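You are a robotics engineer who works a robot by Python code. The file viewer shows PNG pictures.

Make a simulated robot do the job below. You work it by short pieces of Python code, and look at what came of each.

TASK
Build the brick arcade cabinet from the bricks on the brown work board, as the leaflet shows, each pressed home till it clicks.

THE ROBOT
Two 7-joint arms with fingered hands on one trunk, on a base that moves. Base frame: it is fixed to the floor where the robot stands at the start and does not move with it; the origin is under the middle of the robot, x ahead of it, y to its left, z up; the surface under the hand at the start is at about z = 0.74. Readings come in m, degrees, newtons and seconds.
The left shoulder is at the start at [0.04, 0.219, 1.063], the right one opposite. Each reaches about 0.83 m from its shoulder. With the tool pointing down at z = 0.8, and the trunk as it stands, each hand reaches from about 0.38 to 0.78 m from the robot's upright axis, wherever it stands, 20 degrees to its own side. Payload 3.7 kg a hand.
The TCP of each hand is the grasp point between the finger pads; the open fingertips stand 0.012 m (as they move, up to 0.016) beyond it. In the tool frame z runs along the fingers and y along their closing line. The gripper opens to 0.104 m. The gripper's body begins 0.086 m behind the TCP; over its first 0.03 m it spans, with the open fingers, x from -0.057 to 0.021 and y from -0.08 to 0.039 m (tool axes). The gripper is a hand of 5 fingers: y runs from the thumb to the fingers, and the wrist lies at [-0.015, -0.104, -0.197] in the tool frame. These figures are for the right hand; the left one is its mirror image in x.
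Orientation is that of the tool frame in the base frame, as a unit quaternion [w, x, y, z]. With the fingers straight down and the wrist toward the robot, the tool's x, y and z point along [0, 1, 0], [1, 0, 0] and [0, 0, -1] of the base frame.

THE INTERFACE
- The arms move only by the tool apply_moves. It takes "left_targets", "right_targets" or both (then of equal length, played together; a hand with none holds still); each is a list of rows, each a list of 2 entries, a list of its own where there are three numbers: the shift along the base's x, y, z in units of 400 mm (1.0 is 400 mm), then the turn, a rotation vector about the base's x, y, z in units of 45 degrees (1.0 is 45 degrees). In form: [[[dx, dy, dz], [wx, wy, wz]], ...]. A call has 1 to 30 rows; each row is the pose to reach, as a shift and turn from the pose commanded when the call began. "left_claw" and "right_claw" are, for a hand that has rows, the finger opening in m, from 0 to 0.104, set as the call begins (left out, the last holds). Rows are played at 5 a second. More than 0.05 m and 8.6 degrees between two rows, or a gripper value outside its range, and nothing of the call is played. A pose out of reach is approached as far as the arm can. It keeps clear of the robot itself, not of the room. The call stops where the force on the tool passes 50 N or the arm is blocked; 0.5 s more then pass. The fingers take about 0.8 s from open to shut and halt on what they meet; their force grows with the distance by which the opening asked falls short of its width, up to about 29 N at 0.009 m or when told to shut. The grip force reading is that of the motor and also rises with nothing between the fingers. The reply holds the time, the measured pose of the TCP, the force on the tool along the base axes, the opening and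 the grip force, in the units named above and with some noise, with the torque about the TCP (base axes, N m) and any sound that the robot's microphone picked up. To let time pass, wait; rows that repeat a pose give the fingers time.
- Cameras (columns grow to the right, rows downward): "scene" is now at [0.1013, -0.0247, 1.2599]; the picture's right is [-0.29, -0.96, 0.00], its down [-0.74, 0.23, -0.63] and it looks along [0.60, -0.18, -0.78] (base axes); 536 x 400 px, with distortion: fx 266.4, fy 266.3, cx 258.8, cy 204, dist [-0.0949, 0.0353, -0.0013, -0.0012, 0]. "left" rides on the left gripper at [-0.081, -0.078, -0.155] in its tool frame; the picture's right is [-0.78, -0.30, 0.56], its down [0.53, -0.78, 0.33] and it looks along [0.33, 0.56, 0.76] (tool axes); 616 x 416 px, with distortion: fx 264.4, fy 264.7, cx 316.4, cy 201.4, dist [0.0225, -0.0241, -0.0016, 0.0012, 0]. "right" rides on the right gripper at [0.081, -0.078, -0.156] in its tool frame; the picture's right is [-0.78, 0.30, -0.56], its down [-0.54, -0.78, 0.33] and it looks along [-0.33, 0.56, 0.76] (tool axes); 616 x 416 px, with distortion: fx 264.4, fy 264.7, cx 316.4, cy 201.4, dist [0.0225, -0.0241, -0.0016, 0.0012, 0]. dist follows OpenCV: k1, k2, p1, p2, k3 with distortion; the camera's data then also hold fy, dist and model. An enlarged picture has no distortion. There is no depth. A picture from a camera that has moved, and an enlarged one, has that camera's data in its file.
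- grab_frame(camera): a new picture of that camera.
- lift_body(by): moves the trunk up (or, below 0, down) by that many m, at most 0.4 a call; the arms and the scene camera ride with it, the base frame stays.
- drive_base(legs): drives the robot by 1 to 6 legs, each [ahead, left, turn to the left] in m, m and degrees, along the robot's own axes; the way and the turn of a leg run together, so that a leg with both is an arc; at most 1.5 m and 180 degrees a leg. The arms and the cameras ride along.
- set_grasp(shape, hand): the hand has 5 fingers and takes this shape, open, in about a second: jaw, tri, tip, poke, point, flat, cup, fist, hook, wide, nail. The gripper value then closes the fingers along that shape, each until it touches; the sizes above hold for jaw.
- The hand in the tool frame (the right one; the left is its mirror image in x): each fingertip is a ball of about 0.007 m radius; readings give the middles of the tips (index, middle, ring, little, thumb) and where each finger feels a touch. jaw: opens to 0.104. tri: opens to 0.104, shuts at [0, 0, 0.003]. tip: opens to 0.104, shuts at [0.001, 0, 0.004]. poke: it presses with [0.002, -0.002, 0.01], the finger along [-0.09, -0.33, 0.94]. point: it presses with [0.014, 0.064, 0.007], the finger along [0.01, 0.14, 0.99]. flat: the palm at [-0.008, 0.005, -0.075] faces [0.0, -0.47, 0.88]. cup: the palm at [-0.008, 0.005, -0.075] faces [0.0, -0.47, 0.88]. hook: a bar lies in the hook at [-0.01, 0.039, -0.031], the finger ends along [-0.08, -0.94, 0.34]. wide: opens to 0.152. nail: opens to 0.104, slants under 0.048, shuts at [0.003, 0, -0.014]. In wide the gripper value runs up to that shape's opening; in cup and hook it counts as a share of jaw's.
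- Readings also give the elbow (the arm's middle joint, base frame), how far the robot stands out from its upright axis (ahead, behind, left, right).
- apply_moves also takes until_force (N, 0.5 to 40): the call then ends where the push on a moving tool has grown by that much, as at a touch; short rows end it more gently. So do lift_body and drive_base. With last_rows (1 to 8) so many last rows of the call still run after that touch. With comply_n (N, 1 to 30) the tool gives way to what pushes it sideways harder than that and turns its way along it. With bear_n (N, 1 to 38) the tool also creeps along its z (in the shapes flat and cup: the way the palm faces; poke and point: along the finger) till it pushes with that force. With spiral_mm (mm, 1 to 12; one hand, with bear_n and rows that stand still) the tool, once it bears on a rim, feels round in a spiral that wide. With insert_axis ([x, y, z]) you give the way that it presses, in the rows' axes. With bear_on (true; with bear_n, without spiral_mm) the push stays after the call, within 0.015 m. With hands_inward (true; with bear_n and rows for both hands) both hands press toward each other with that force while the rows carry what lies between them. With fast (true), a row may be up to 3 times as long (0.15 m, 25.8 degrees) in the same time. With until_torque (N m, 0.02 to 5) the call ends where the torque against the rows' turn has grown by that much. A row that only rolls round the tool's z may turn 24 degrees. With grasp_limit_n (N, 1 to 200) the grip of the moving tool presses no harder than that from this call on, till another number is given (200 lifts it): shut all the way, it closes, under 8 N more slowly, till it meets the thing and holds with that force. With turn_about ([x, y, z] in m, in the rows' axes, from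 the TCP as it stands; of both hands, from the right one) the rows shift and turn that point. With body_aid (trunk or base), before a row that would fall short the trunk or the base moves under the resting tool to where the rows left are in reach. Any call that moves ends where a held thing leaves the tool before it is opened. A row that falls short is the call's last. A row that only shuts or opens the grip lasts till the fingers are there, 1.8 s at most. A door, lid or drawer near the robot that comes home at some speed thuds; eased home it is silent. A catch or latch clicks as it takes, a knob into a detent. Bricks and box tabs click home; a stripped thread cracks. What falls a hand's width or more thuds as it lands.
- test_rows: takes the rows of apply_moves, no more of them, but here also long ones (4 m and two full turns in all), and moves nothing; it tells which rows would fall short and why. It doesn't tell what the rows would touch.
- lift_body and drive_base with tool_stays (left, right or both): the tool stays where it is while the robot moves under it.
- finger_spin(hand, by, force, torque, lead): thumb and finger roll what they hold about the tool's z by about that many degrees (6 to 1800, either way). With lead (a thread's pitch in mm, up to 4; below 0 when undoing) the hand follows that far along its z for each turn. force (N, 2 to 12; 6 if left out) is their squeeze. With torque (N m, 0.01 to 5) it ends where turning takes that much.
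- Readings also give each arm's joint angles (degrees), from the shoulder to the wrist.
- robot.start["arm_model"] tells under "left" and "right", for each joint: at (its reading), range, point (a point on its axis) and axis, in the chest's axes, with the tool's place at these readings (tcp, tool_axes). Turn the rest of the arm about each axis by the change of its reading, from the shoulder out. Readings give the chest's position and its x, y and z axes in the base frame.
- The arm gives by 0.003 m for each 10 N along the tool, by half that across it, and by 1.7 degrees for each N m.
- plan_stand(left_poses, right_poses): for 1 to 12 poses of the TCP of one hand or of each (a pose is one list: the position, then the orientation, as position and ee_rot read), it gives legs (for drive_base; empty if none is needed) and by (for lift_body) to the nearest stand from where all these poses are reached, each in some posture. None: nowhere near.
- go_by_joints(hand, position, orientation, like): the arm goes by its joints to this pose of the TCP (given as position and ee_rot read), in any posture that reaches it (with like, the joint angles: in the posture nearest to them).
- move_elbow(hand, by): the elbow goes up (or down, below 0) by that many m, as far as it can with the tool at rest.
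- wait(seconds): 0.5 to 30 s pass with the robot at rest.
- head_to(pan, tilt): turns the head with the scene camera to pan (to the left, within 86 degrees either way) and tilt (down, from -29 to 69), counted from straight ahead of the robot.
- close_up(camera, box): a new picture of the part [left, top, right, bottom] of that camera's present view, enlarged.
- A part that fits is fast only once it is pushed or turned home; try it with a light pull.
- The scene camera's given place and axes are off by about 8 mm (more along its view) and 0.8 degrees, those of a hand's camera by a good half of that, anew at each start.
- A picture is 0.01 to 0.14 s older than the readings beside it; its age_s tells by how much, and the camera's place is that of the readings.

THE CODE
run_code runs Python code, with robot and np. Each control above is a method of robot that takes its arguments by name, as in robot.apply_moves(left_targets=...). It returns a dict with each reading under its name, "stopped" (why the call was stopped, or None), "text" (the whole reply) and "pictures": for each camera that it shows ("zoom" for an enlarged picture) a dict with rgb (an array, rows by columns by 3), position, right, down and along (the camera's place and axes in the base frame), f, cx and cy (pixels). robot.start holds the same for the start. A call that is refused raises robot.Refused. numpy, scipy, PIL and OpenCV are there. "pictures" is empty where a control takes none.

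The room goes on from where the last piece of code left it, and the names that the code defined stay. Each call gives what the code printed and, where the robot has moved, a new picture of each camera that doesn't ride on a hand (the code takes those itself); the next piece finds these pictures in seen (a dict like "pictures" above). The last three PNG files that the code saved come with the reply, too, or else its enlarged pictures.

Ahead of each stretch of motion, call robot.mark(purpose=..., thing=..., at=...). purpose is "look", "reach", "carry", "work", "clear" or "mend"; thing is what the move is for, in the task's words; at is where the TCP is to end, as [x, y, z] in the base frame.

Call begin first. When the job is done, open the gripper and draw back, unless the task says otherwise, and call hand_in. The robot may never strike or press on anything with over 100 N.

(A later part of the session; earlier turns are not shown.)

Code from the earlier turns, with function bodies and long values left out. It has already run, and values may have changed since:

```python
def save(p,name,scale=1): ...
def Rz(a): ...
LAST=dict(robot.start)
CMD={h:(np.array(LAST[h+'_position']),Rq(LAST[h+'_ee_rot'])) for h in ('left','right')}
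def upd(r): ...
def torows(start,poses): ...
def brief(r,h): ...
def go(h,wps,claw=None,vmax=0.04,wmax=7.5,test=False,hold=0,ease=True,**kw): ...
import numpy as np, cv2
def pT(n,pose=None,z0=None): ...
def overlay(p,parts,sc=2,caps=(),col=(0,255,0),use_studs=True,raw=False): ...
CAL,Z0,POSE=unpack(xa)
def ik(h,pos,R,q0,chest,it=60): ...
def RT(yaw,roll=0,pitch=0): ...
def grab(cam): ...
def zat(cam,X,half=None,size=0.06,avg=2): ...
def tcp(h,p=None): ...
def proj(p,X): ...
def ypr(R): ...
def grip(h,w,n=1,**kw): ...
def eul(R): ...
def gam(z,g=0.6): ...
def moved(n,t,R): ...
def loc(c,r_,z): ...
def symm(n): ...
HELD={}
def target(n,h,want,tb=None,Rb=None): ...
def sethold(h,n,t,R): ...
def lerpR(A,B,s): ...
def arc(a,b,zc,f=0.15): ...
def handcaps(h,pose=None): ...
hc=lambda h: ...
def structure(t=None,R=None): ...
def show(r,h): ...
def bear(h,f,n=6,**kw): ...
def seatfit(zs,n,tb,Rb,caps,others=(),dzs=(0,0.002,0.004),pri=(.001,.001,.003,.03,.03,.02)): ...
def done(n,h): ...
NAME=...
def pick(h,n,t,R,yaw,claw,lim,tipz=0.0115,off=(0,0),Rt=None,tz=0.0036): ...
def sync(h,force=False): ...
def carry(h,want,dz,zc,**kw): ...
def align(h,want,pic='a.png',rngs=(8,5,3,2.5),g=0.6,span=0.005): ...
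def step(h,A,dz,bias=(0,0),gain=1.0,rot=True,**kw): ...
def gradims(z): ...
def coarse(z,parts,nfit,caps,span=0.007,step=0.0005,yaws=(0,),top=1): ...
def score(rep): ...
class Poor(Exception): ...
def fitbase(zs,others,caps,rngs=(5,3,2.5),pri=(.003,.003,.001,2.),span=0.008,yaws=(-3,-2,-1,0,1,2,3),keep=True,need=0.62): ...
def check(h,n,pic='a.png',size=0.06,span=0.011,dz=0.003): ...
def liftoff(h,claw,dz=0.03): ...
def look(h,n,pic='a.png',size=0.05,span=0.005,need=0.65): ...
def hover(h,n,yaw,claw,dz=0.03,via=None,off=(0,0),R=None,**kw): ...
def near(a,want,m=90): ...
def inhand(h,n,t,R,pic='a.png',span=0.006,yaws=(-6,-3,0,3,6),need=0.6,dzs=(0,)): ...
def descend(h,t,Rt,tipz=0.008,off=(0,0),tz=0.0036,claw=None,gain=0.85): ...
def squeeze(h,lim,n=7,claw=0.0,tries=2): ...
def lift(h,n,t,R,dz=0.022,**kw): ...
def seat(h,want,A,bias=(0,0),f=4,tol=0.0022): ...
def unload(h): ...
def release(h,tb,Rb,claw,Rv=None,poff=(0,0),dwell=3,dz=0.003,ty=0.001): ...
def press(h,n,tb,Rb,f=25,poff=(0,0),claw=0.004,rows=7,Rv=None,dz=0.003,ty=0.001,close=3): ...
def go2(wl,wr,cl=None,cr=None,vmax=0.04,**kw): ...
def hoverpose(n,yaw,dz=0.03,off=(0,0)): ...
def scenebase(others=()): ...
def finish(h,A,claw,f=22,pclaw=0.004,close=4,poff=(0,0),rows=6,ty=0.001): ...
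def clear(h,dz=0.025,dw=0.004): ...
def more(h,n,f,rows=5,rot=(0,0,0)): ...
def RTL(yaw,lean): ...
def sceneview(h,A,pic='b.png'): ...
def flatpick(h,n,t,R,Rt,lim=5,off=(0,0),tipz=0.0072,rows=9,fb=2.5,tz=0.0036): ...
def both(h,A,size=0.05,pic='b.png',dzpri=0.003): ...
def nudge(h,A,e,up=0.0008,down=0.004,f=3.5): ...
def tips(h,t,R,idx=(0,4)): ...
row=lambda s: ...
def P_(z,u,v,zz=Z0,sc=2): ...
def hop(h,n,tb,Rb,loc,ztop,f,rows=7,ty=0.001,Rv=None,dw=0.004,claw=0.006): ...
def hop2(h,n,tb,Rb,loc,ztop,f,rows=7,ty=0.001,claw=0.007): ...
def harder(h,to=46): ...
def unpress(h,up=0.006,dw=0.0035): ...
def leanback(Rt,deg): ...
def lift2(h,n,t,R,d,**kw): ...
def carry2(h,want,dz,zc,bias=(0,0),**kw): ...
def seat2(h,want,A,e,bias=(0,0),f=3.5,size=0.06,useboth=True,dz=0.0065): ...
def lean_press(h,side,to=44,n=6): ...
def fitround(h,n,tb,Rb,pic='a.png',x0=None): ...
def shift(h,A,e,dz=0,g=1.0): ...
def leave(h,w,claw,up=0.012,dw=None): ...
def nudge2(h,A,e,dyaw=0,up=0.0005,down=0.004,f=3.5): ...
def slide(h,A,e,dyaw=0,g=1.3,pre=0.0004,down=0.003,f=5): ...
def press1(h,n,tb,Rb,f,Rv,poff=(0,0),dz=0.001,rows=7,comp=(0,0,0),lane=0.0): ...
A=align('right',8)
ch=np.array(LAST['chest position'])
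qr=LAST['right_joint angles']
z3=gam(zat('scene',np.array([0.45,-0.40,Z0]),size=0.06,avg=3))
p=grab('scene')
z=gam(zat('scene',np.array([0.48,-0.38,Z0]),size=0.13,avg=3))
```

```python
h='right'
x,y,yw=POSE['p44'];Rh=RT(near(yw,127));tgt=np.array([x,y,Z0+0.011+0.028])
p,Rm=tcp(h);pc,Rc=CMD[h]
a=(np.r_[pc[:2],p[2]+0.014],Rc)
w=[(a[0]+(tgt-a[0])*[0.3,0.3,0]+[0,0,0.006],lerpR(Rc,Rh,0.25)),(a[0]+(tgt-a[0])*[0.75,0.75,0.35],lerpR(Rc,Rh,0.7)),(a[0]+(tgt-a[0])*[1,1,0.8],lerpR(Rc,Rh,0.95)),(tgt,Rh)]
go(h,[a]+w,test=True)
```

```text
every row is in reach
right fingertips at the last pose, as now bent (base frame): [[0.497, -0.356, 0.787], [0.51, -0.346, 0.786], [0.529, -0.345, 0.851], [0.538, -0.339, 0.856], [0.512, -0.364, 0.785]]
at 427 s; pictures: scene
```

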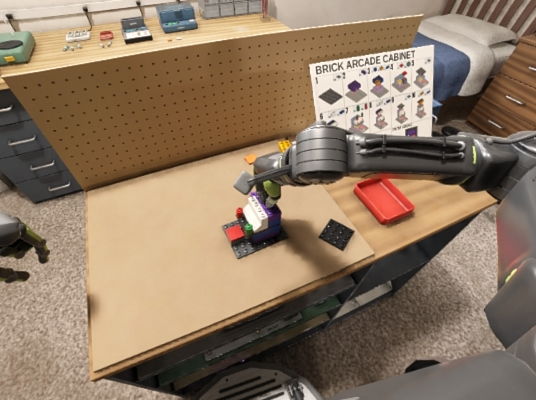

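```python
leave('right',None,None,up=0.014,dw=0.004)
robot.mark(purpose='reach',thing=NAME['p44'],at=[float(x),float(y),float(Z0+0.017)])
r=go(h,w,claw=0.017);assert r['stopped'] is None
sync(h);print(np.round((tcp(h)[0]-tgt)*1000,1),r['right_fingertips'],r['right_joint angles'])
t,R=look(h,'p44',size=0.07)
zc=gam(zat(h,np.array([0.46,-0.39,Z0]),size=0.09,avg=3));save(zc,'b.png',2)
```

```text
t=428.0 stop=None right pos=[ 0.5705 -0.2057  0.8636] rpy=[-0.1  0.3  8.5] F=[0.3, 0.1, -0.3] T=[0.0, -0.02, -0.01] w=0.0093 gf=0.0 {}
t=432.1 stop=None right pos=[ 0.506  -0.3553  0.789 ] rpy=[1.000e-01 2.000e-01 1.266e+02] F=[-0.3, 0.7, 0.1] T=[0.05, 0.01, 0.02] w=0.0147 gf=0.1 {}
[ 0.2  1.9 -1.1] [[0.0083, 0.0164, 0.0041], [-0.0087, 0.0156, 0.0041], [-0.0251, -0.0074, -0.0547], [-0.0372, -0.0073, -0.0622], [0.0007, -0.0165, 0.0031]] [70.8, 65.4, -81.7, 93.4, 117.9, -88.0, -101.9]
p44 seen off [-0.6  -0.32 -0.18  0.07] score 0.95
at 432 s; pictures: scene, a.png, b.png
```

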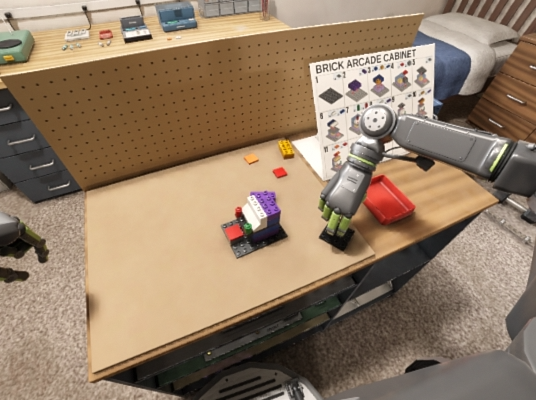

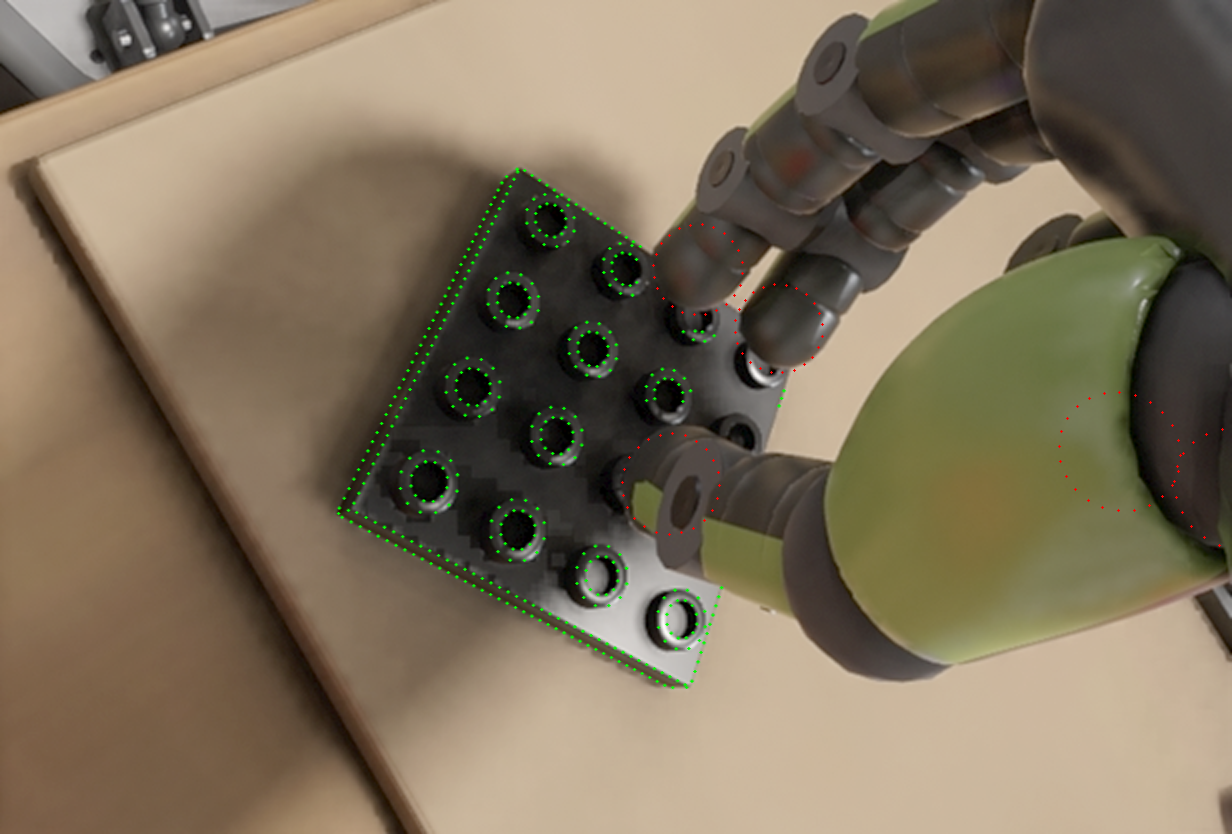

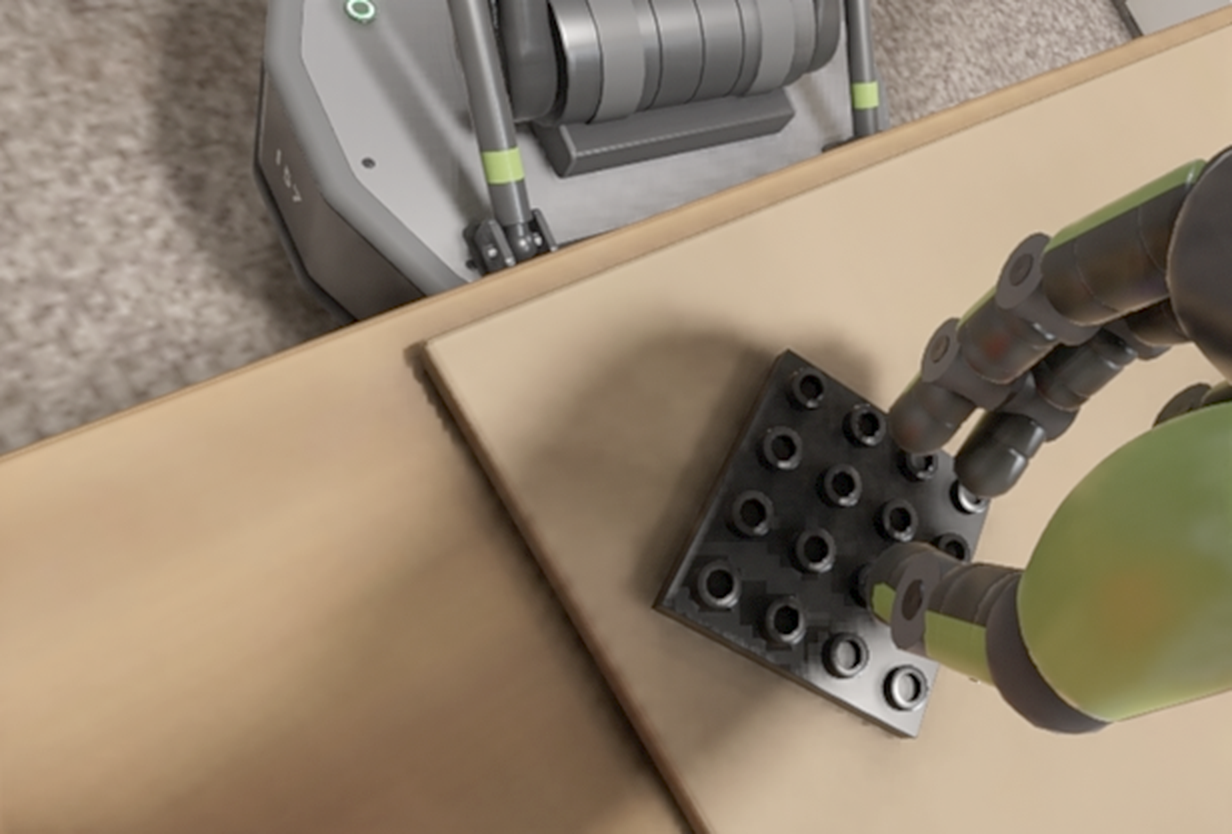

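```python
ap=P_(zc,427,343,Z0);n1=P_(zc,1000,122,Z0);r1=P_(zc,697,815,Z0)
print(ap,n1,r1)
print('near edge dir',np.degrees(np.arctan2(*(n1-ap)[[1,0]])),'right edge dir',np.degrees(np.arctan2(*(r1-ap)[[1,0]])))
print(t,eul(R))
print([P_(zc,u,v,Z0-0.011) for u,v in [(420,303),(900,130)]])
```

```text
[ 0.43391466 -0.41905558  0.75134172] [ 0.41788705 -0.24429477  0.75134172] [ 0.53700692 -0.40933346  0.75134172]
near edge dir 95.24003621304047 right edge dir 5.387348848298144
[ 0.50463559 -0.35675062  0.75115996] [  0.     0.   -53.17]
[array([ 0.42264593, -0.41426648,  0.74034172]), array([ 0.40935729, -0.27288495,  0.74034172])]
at 432 s; pictures: none, as the robot has not moved
```

```python
ub=np.array([np.cos(np.radians(5.3)),np.sin(np.radians(5.3)),0]);vb=np.array([-ub[1],ub[0],0])
yh=near(eul(R)[2],127);Rv=RT(yh);Rd=leanback(Rv,-3.5)
F=np.array(LAST['right_fingertips']);fm=(F[0]+F[1])/2
cell=t+Rv[:,1]*0.016-Rv[:,0]*0.008;cell[2]=0.7500+0.0062+0.007+0.0012
tg=cell-Rd@fm;p,Rm=tcp(h);pc,Rc=CMD[h];d=tg-p;d[:2]*=0.9
robot.mark(purpose='reach',thing=NAME['p44'],at=[float(a) for a in tg])
r=go(h,[(pc+[d[0],d[1],d[2]*0.45],Rd),(pc+d,Rd)],vmax=0.011);assert r['stopped'] is None
Rp=Rz(yh);tips(h,np.r_[t[:2],0.75],Rp,(0,1,4))
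z=gam(zat(h,t,size=0.06,avg=2));save(z,'a.png',2)
```

```text
t=433.2 stop=None right pos=[ 0.5117 -0.3525  0.771 ] rpy=[ -0.    3.6 126.7] F=[0.7, -0.2, 1.9] T=[-0.04, -0.01, 0.0] w=0.015 gf=0.0 {'right_touch': [None, None, None, None, [0.0011, -0.0194, 0.0119]]}
tips in part frame [[13.9, 3.1, 14.7], [13.1, -13.9, 14.7], [-18.9, -4.5, 17.9]]
at 433 s; pictures: scene, a.png
```

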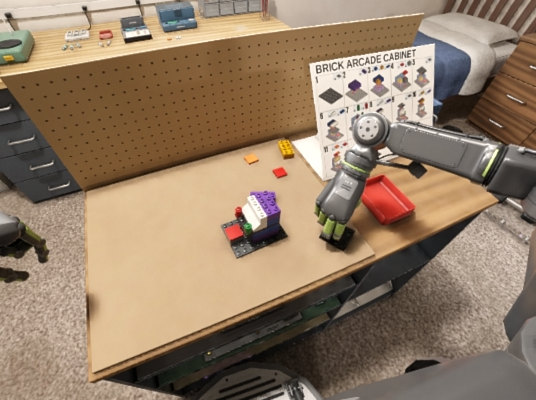

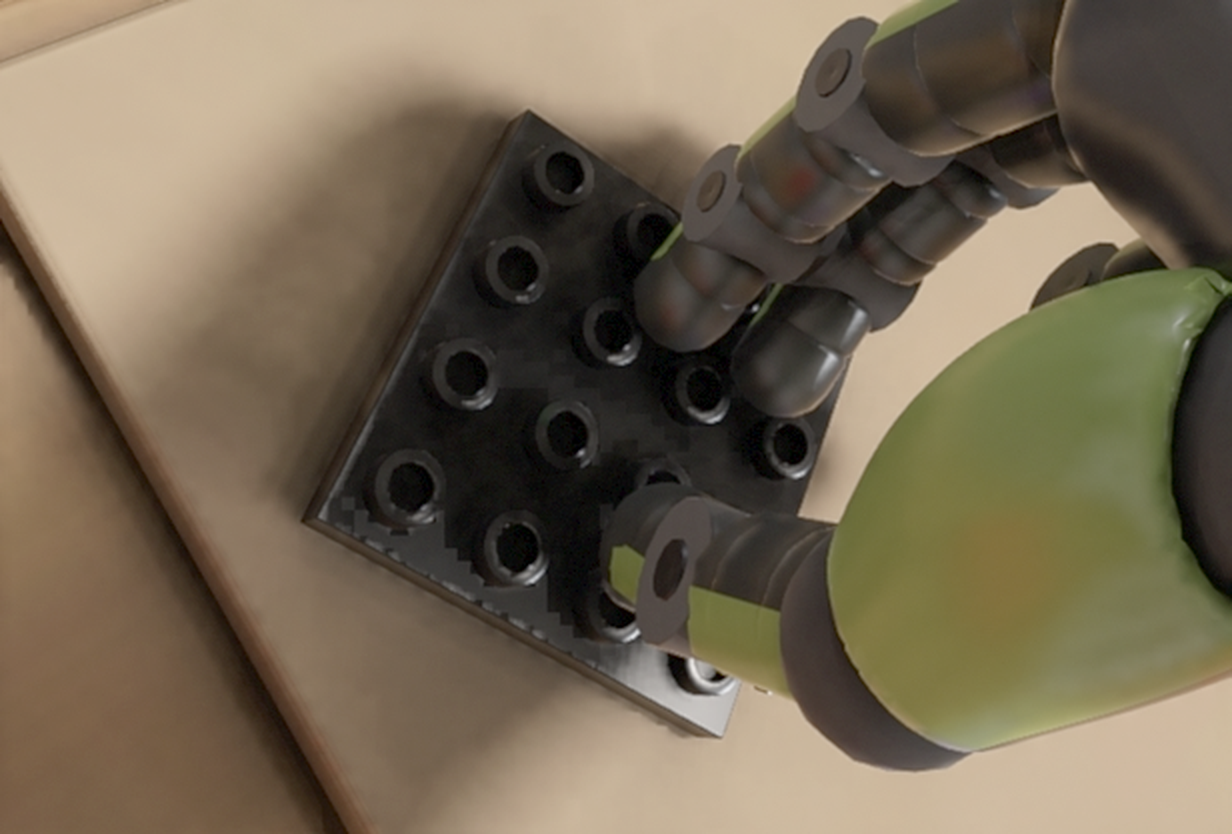

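```python
goal=np.r_[(ap+0.0135*ub+0.0145*vb)[:2],t[2]];dy=142-yh
sync(h);p,Rm=tcp(h);pc,Rc=CMD[h];rel=p-t+Rp@np.array([0.002,-0.001,0])
S=np.array([0,0,0.08,0.24,0.42,0.6,0.77,0.91,0.98,1.0]);poses=[]
for i,s in enumerate(S):
    Q=Rz(dy*min(1,s*1.15));q=t+(goal-t)*s+Q@rel;poses.append((np.r_[q[:2],pc[2]]+np.r_[(pc-p)[:2],0]*(1-s),Q@Rc))
robot.mark(purpose='work',thing=NAME['p44'],at=[float(a) for a in np.r_[poses[-1][0][:2],p[2]]])
r=upd(robot.apply_moves(right_targets=torows(CMD[h],poses),bear_n=3));brief(r,h);show(r,h)
sync(h);CMD[h]=(np.r_[poses[-1][0][:2],tcp(h)[0][2]-0.0005*r['right_force'][2]],poses[-1][1])
moved('p44',goal,Rz(52))
t2,R2=look(h,'p44',size=0.07,span=0.008)
print('COM from edges',np.round([(t2-ap)@ub,(t2-ap)@vb],4),eul(R2));tips(h,np.r_[t2[:2],0.75],Rz(near(eul(R2)[2],142)),(0,1,4))
```

```text
t=435.7 stop=None right pos=[ 0.4515 -0.3975  0.769 ] rpy=[ -0.3   3.7 142.1] F=[0.5, 0.1, 2.8] T=[-0.01, 0.02, -0.01] w=0.0169 gf=0.0 {'right_touch': [[0.0099, 0.0166, 0.0103], [-0.005, 0.0204, 0.0092], None, None, [-0.0022, -0.0192, 0.0112]]}
['right_fingertips: [[0.0085, 0.0154, 0.0038], [-0.0091, 0.0154, 0.0042], [-0.0251, -0.0074, -0.0547], [-0.0372, -0.0073, -0.0622], [0.0007, -0.0165, 0.0031]]', 'right_touch: [[0.0099, 0.0166, 0.0103], [-0.005, 0.0204, 0.0092], -, -, [-0.0022, -0.0192, 0.0112]]']
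p44 seen off [ 0.83 -2.02  0.31  3.07] score 0.91
COM from edges [0.0141 0.0124] [ 0.    0.   55.07]
tips in part frame [[16.0, 0.9, 13.6], [15.0, -16.7, 13.2], [-16.2, -5.2, 16.4]]
at 436 s; pictures: scene, a.png
```

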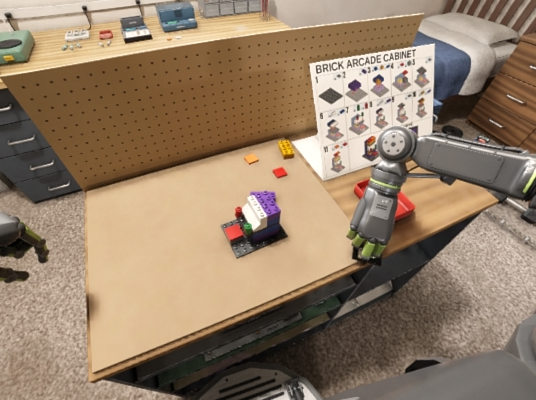

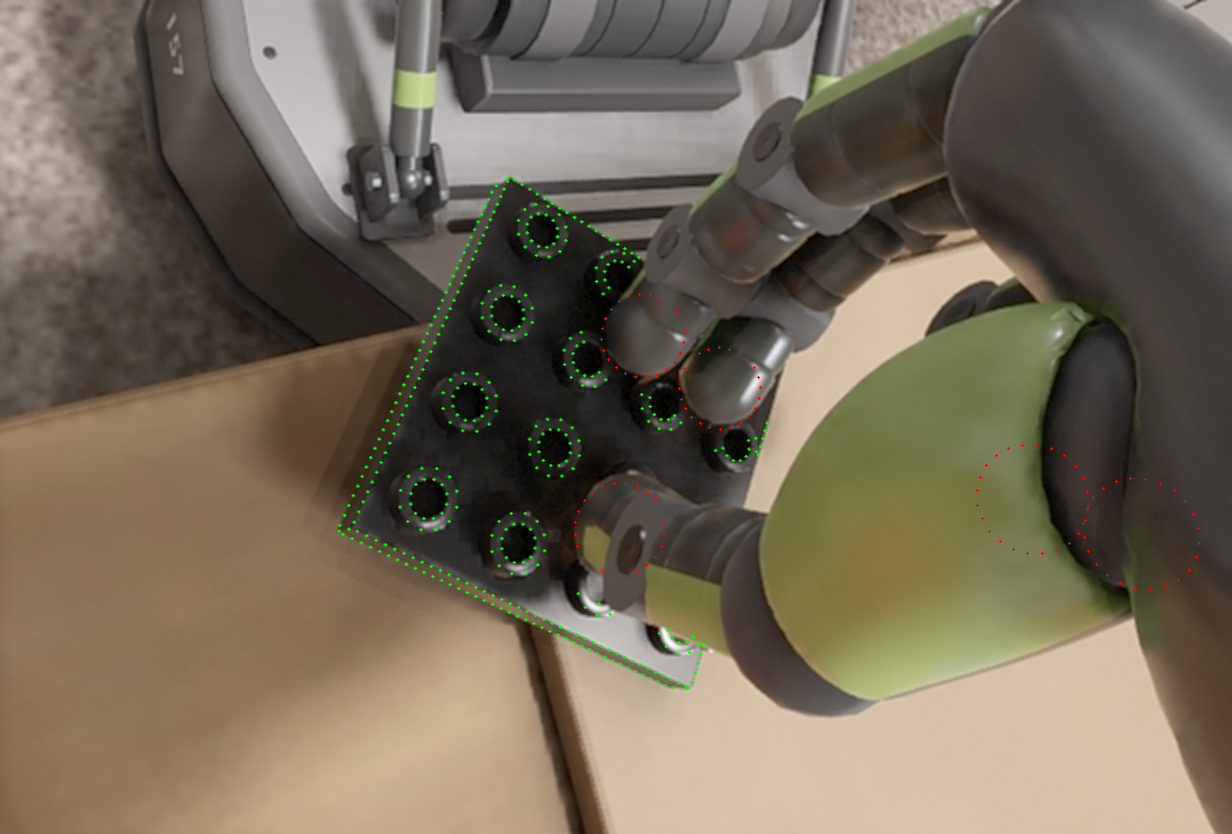

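```python
moved('p44',t2,R2)
yh=near(eul(R2)[2],142);Rg=leanback(RT(yh),0.8)
sync(h);p,Rm=tcp(h);pc,Rc=CMD[h]
robot.mark(purpose='reach',thing=NAME['p44'],at=[float(t2[0]),float(t2[1]),float(Z0+0.006)])
r=go(h,[(np.r_[pc[:2],p[2]+0.011],Rc)],vmax=0.007,ease=False);assert r['stopped'] is None
tg=np.r_[t2[:2],Z0+0.027]
r=go(h,[(tg+[0,0,0.003],Rg),(tg,Rg)],vmax=0.004,claw=0.080,hold=1);assert r['stopped'] is None
sync(h);print(r['right_fingertips'],r['right_joint angles'])
t,R=look(h,'p44',size=0.07);tips(h,t,Rz(near(eul(R)[2],142)),(0,1,4))
```

```text
t=436.6 stop=None right pos=[ 0.4517 -0.3973  0.7774] rpy=[ -0.2   3.7 142. ] F=[-0.3, 0.2, 0.5] T=[0.0, 0.02, 0.01] w=0.0181 gf=0.0 {}
t=437.9 stop=None right pos=[ 0.4477 -0.4047  0.7781] rpy=[-1.00e-01 -5.00e-01  1.45e+02] F=[0.9, 0.8, 0.4] T=[0.02, -0.04, -0.02] w=0.0806 gf=0.1 {}
[[0.0088, 0.0472, 0.0037], [-0.0089, 0.047, 0.0043], [-0.0251, -0.0074, -0.0547], [-0.0372, -0.0073, -0.0622], [0.0008, -0.0485, 0.0032]] [67.3, 72.8, -81.8, 98.9, 113.9, -96.3, -119.9]
p44 seen off [-1.83  0.97  0.15  0.61] score 0.92
tips in part frame [[46.3, 8.8, 23.2], [45.8, -8.9, 22.6], [-49.5, 2.0, 23.0]]
at 438 s; pictures: scene, a.png
```

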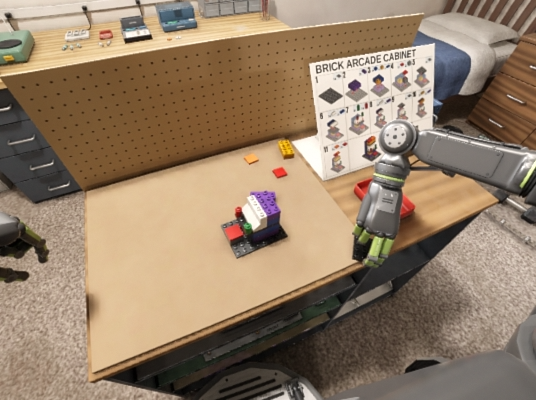

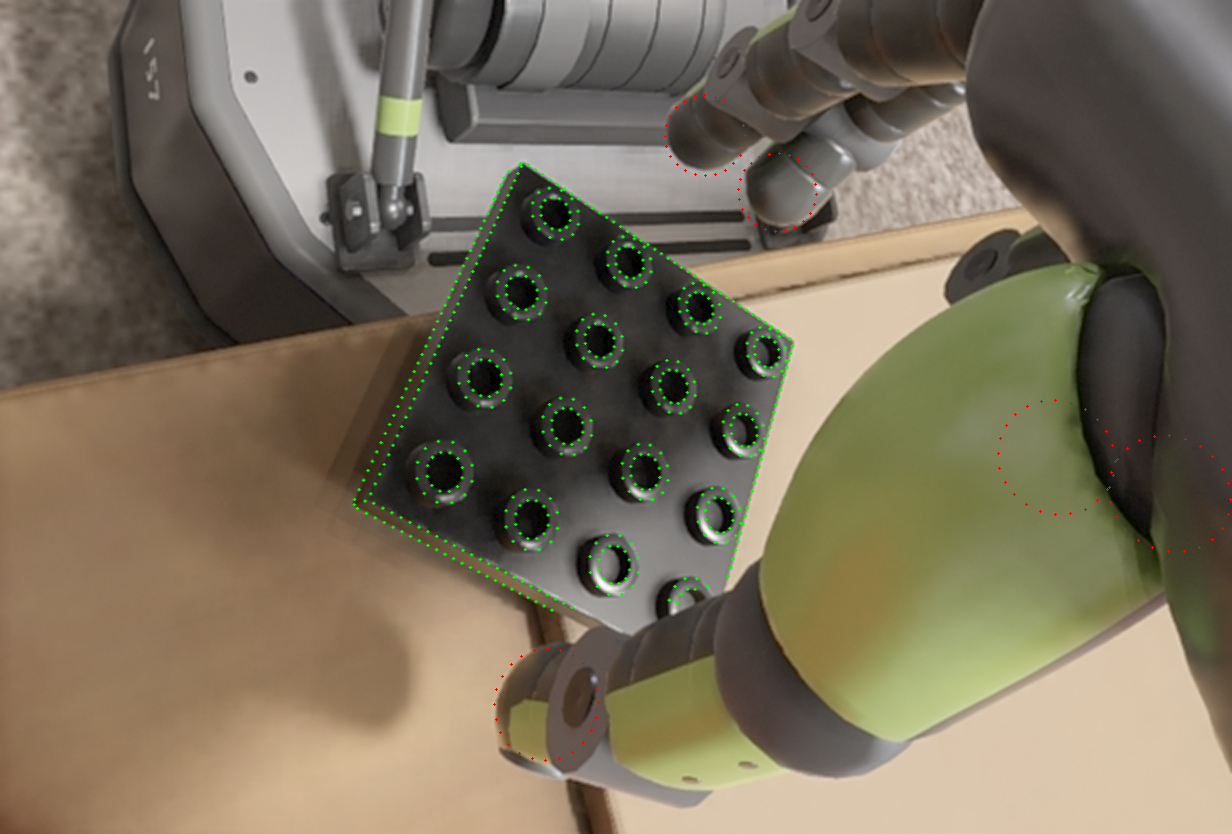

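```python
moved('p44',t,R);Rg=leanback(RT(near(eul(R)[2],142)),0.8)
r=descend(h,t,Rg,tipz=0.0017,tz=0.0037,off=(0,0.0004));tips(h,t,Rz(near(eul(R)[2],142)),(0,1,4));print(r['right_force'])
if abs(r['right_force'][2])<1.5:
    r=squeeze(h,5,n=8);tips(h,t,Rz(near(eul(R)[2],142)),(0,1,4))
z=gam(zat(h,t,size=0.07,avg=2));save(z,'a.png',2)
```

```text
t=439.0 stop=None right pos=[ 0.448  -0.4032  0.7561] rpy=[ -0.   -0.5 145.4] F=[1.1, -0.4, -0.4] T=[0.01, 0.02, 0.0] w=0.0806 gf=0.0 {}
err [ 2.4 -0.4 -0.9]
tips in part frame [[45.4, 7.7, 1.3], [45.1, -10.0, 0.7], [-50.3, -0.1, 0.8]]
[1.1, -0.4, -0.4]
t=441.6 stop=None right pos=[ 0.448  -0.4032  0.7562] rpy=[ -0.2  -0.6 145.4] F=[0.5, -0.3, 0.3] T=[0.0, 0.0, -0.01] w=0.0603 gf=4.6 {'right_touch': [[0.009, 0.0304, 0.0044], [-0.0088, 0.0313, 0.0039], None, None, [-0.0002, -0.0334, 0.003]]}
['right_mean force: [-0.1, 0.01, 0.16]', 'right_fingertips: [[0.0088, 0.0368, 0.0042], [-0.0084, 0.0363, 0.0044], [-0.0254, -0.0058, -0.063], [-0.0374, -0.0053, -0.0691], [0.0004, -0.0388, 0.0024]]', 'right_touch: [[0.009, 0.0304, 0.0044], [-0.0088, 0.0313, 0.0039], -, -, [-0.0002, -0.0334, 0.003]]']
tips in part frame [[35.0, 7.8, 0.8], [34.5, -9.4, 0.7], [-40.6, -0.5, 1.9]]
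at 442 s; pictures: scene, a.png
```

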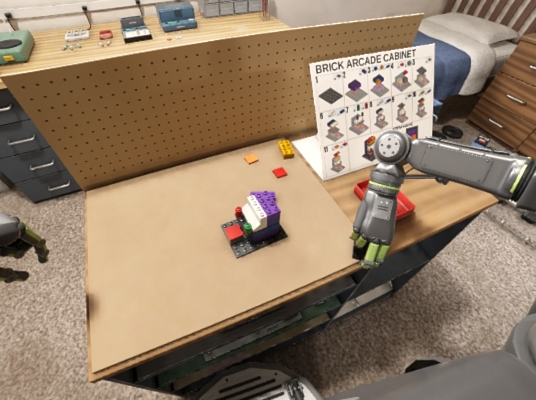

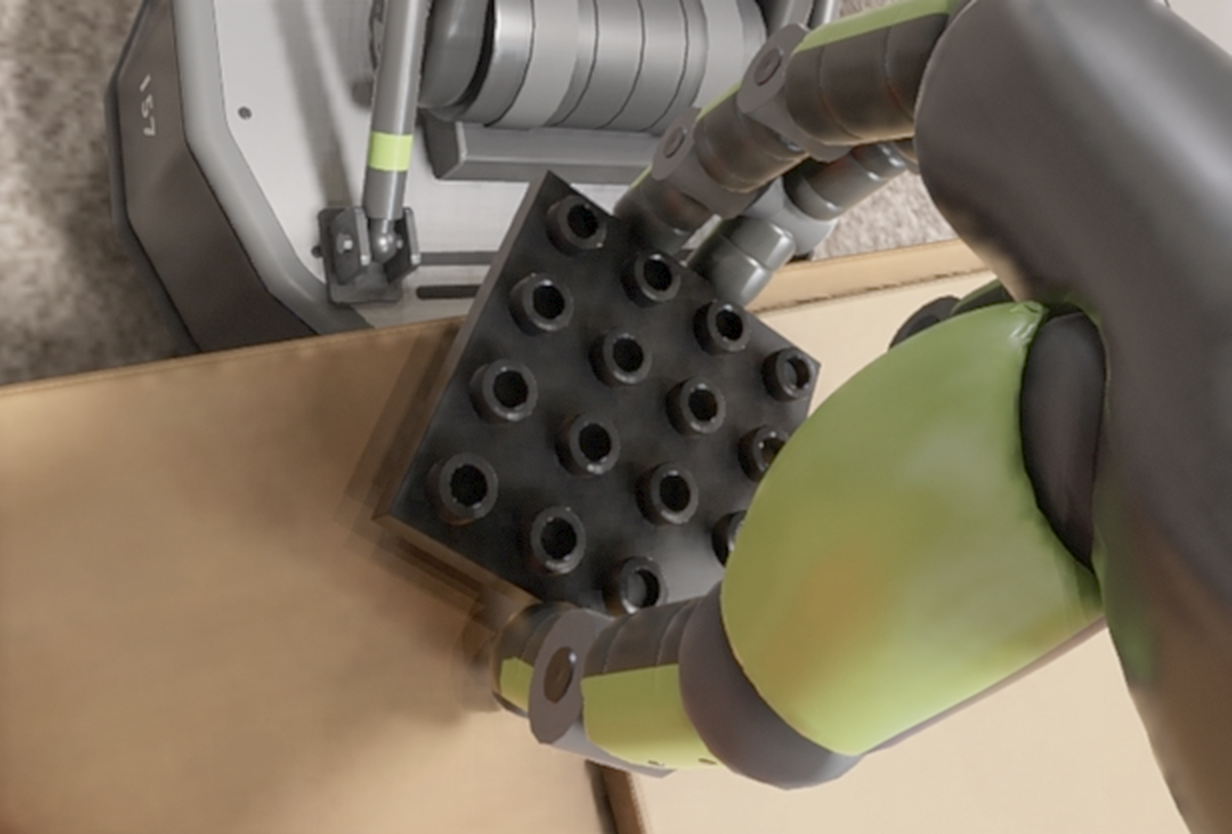

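```python
t,R=lift2(h,'p44',t,R,[0.012,0.016,0.03])
zs,st=scenebase();save(overlay(zs,st,2),'b.png')
```

```text
t=443.2 stop=None right pos=[ 0.4584 -0.3854  0.787 ] rpy=[ -0.   -0.5 145.4] F=[0.6, -0.4, -0.1] T=[0.02, 0.0, 0.04] w=0.0603 gf=5.5 {'right_touch': [[0.0095, 0.0303, 0.0042], [-0.0092, 0.031, 0.004], None, None, [-0.0005, -0.0326, 0.0033]]}
['right_fingertips: [[0.0088, 0.0368, 0.0042], [-0.0084, 0.0363, 0.0044], [-0.0244, -0.0058, -0.0636], [-0.0374, -0.0053, -0.0691], [0.0004, -0.0388, 0.0024]]', 'right_touch: [[0.0095, 0.0303, 0.0042], [-0.0092, 0.031, 0.004], -, -, [-0.0005, -0.0326, 0.0033]]']
score 0.9
in hand p44 [ 0.5 -1.4  4.5] [ -0.64  -0.52 -90.66]
base offset [2.77 0.12 0.13 0.48] score 0.91
base now [  0.5729  -0.1753 -81.18  ]
at 443 s; pictures: scene, a.png, b.png
```

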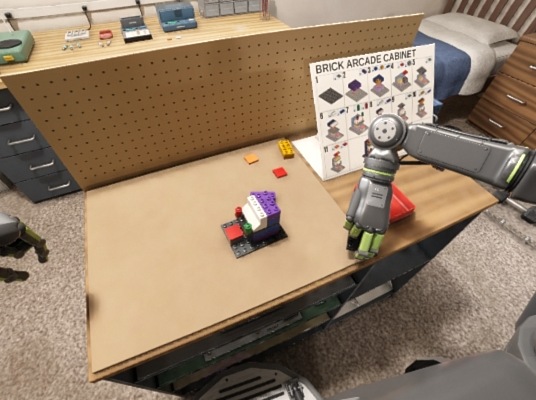

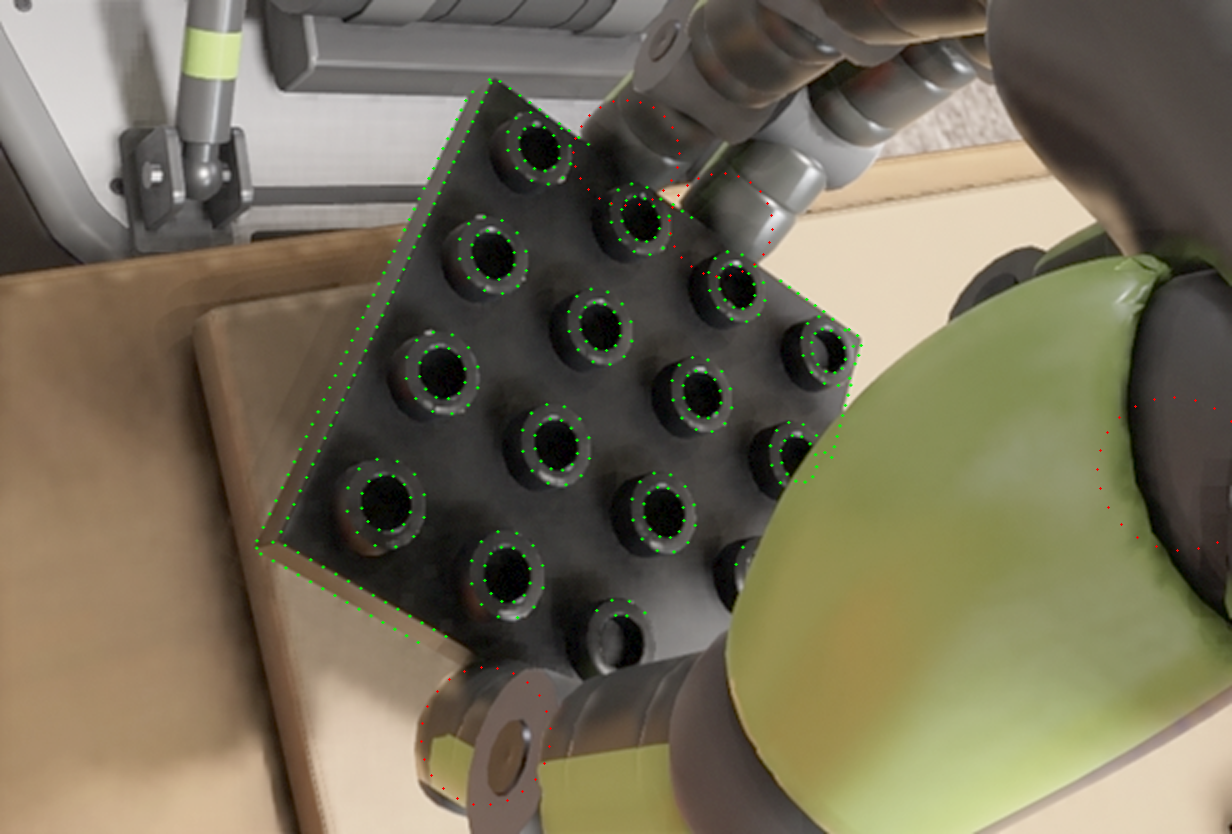

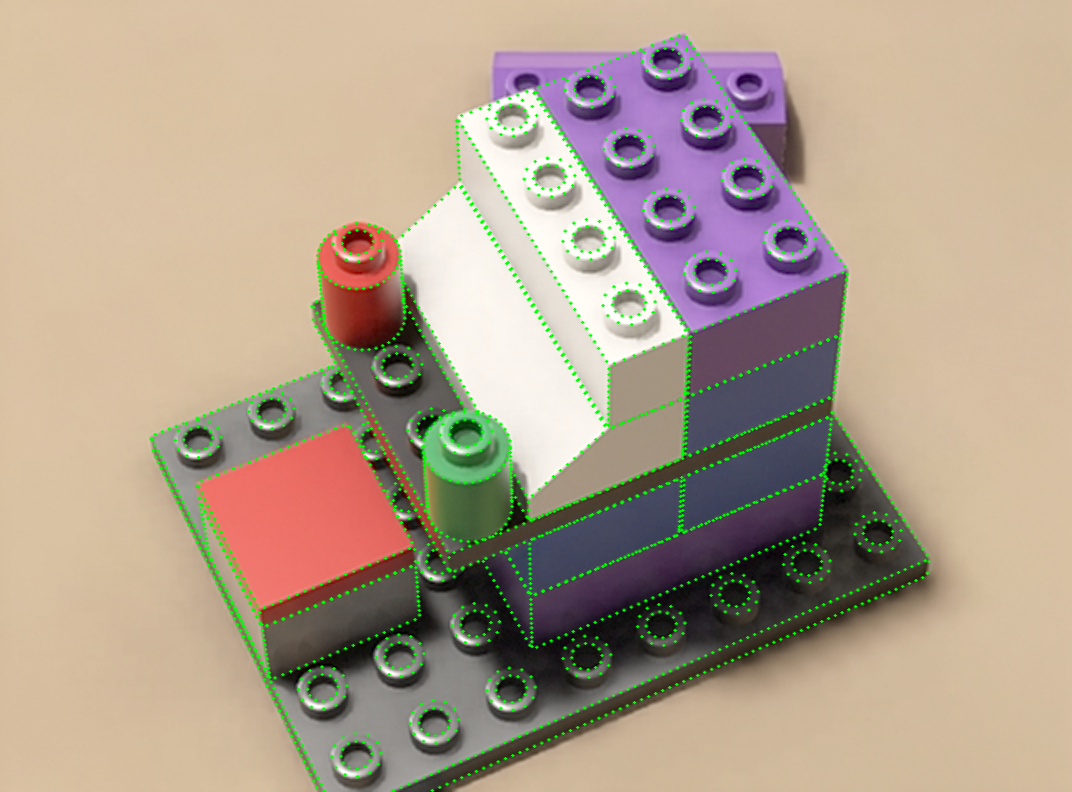

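```python
z=robot.close_up(camera='scene',box=[368,82,438,134])['pictures']['zoom'];save(z,'a.png',2)
z=robot.close_up(camera='scene',box=[322,132,392,184])['pictures']['zoom'];save(z,'b.png',2)
import os;print([f for f in os.listdir('.') if f.endswith('.png')])
```

```text
['a.png', 'c.png', 'd.png', 'e.png', 'f.png', 'b.png']
at 443 s; pictures: a.png, b.png
```

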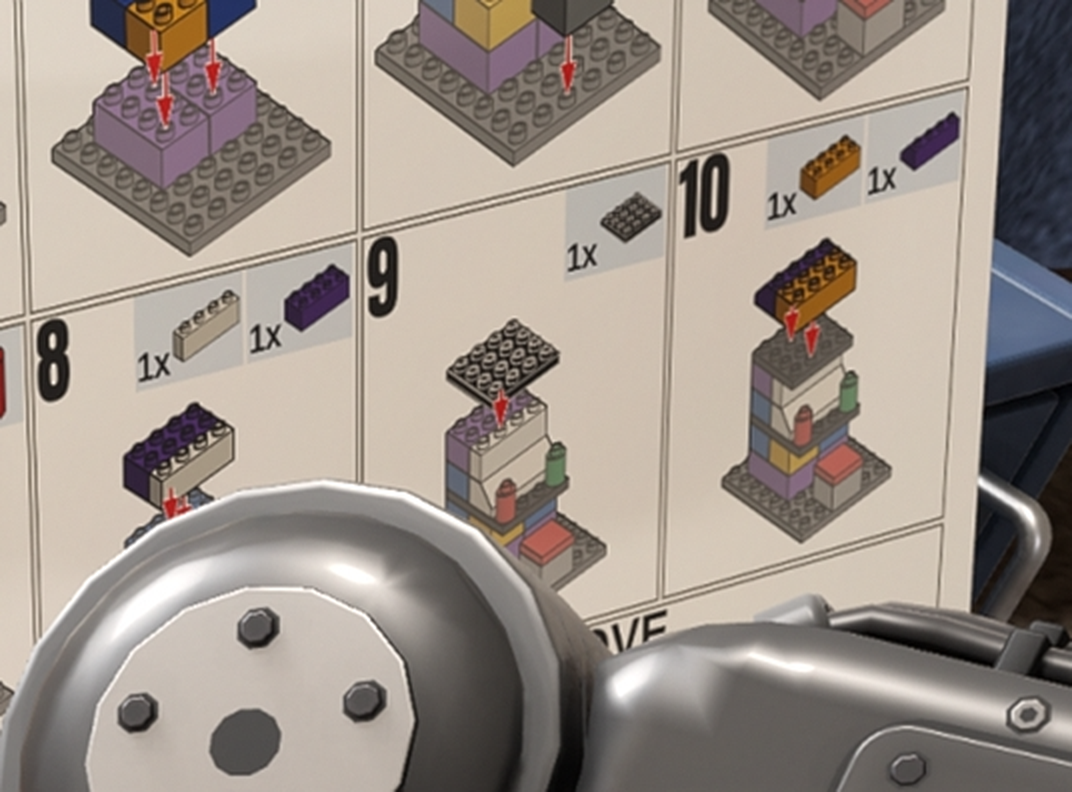

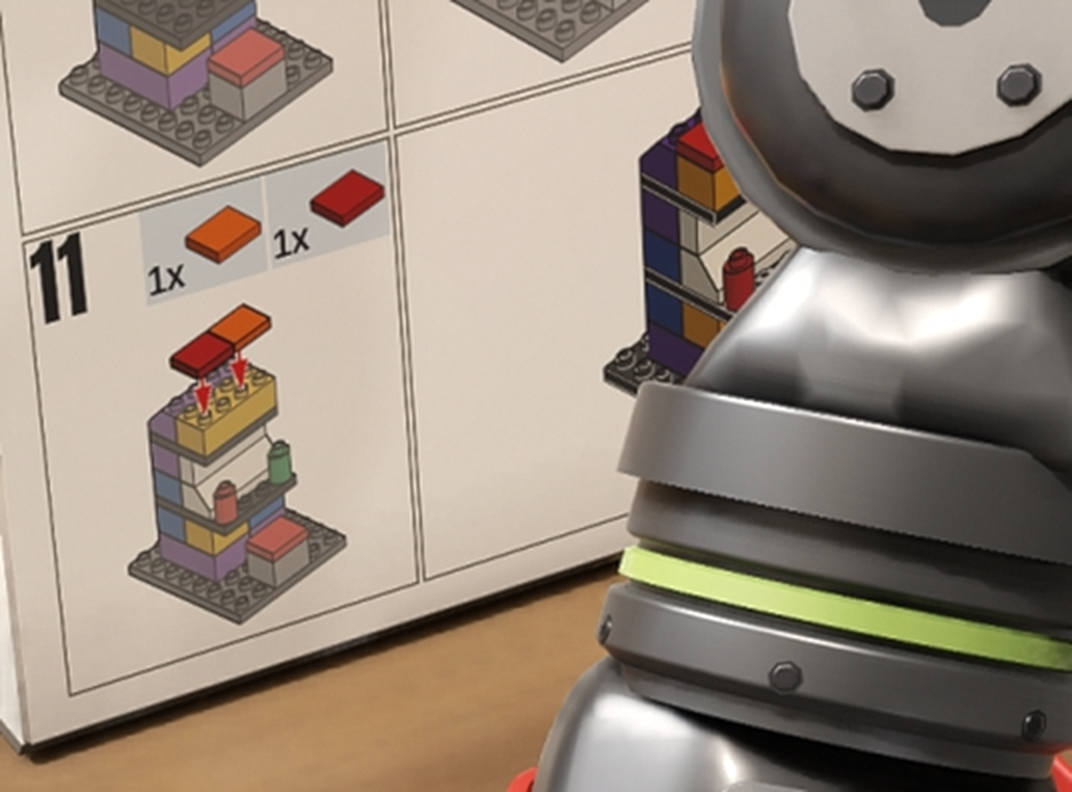

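```python
def carry3(h,want,dz,zc,bias=(0,0),fr=0.5,vmax=0.033,**kw):
    n=HELD[h][0];tp,Rp,pt,Rt=target(n,h,want);hov=pt+[0,0,dz]+pT('base')[1]@np.r_[bias,0]
    print('hand yaw',ypr(Rt));pc,Rc=CMD[h]
    robot.mark(purpose='carry',thing=NAME[n],at=[float(a) for a in pt])
    def W(s,z,u): q=pc+(hov-pc)*s;q[2]=z;return (q,lerpR(Rc,Rt,u))
    w=[W(fr*0.4,pc[2]+(zc-pc[2])*0.62,0.25),W(fr,zc,0.55),W(0.5+fr/2,zc+0.004,0.85),W(0.96,zc-0.002,1.0),(hov,Rt)]
    r=go(h,w,vmax=vmax,**kw)
    if kw.get('test'): return
    assert r['stopped'] is None,r['stopped']
    sync(h);print('err',np.round((tcp(h)[0]-hov)*1000,1))
carry3(h,98,0.013,0.868)
A=align(h,98);e=both(h,A,size=0.07)
```

```text
hand yaw [ 0.52 -0.64 99.48]
t=445.8 stop=None right pos=[ 0.5761 -0.1873  0.8587] rpy=[ 0.5 -0.6 99.8] F=[0.6, -0.1, 0.5] T=[-0.02, 0.0, 0.01] w=0.0597 gf=5.0 {'right_touch': [[0.0081, 0.0317, 0.0043], [-0.0074, 0.0299, 0.0039], None, None, [-0.0003, -0.0328, 0.0024]]}
err [0.3 1.3 0.6]
fit: [(0, 460, 0.23, 0.92)]
in hand p44 [ 0.9 -1.8  4.5] [ -0.75   0.65 -90.87]
base offset [-0.27 -0.6   0.21  0.04] score 0.88
base now [  0.5726  -0.1759 -81.14  ]
part off seat (plate axes, mm) [-1.39  0.41 13.35] turn [-0.41  1.12  0.03] sd [0.18 0.3  0.48] [0.37 0.38 0.16]
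base offset [ 0.29  0.6   0.2  -0.01] score 0.9
both: off seat [-1.73  0.59 12.81] turn [ 0.16  1.37 90.1 ] sd [0.08 0.1  0.13] score 0.92
at 446 s; pictures: scene, a.png, b.png
```

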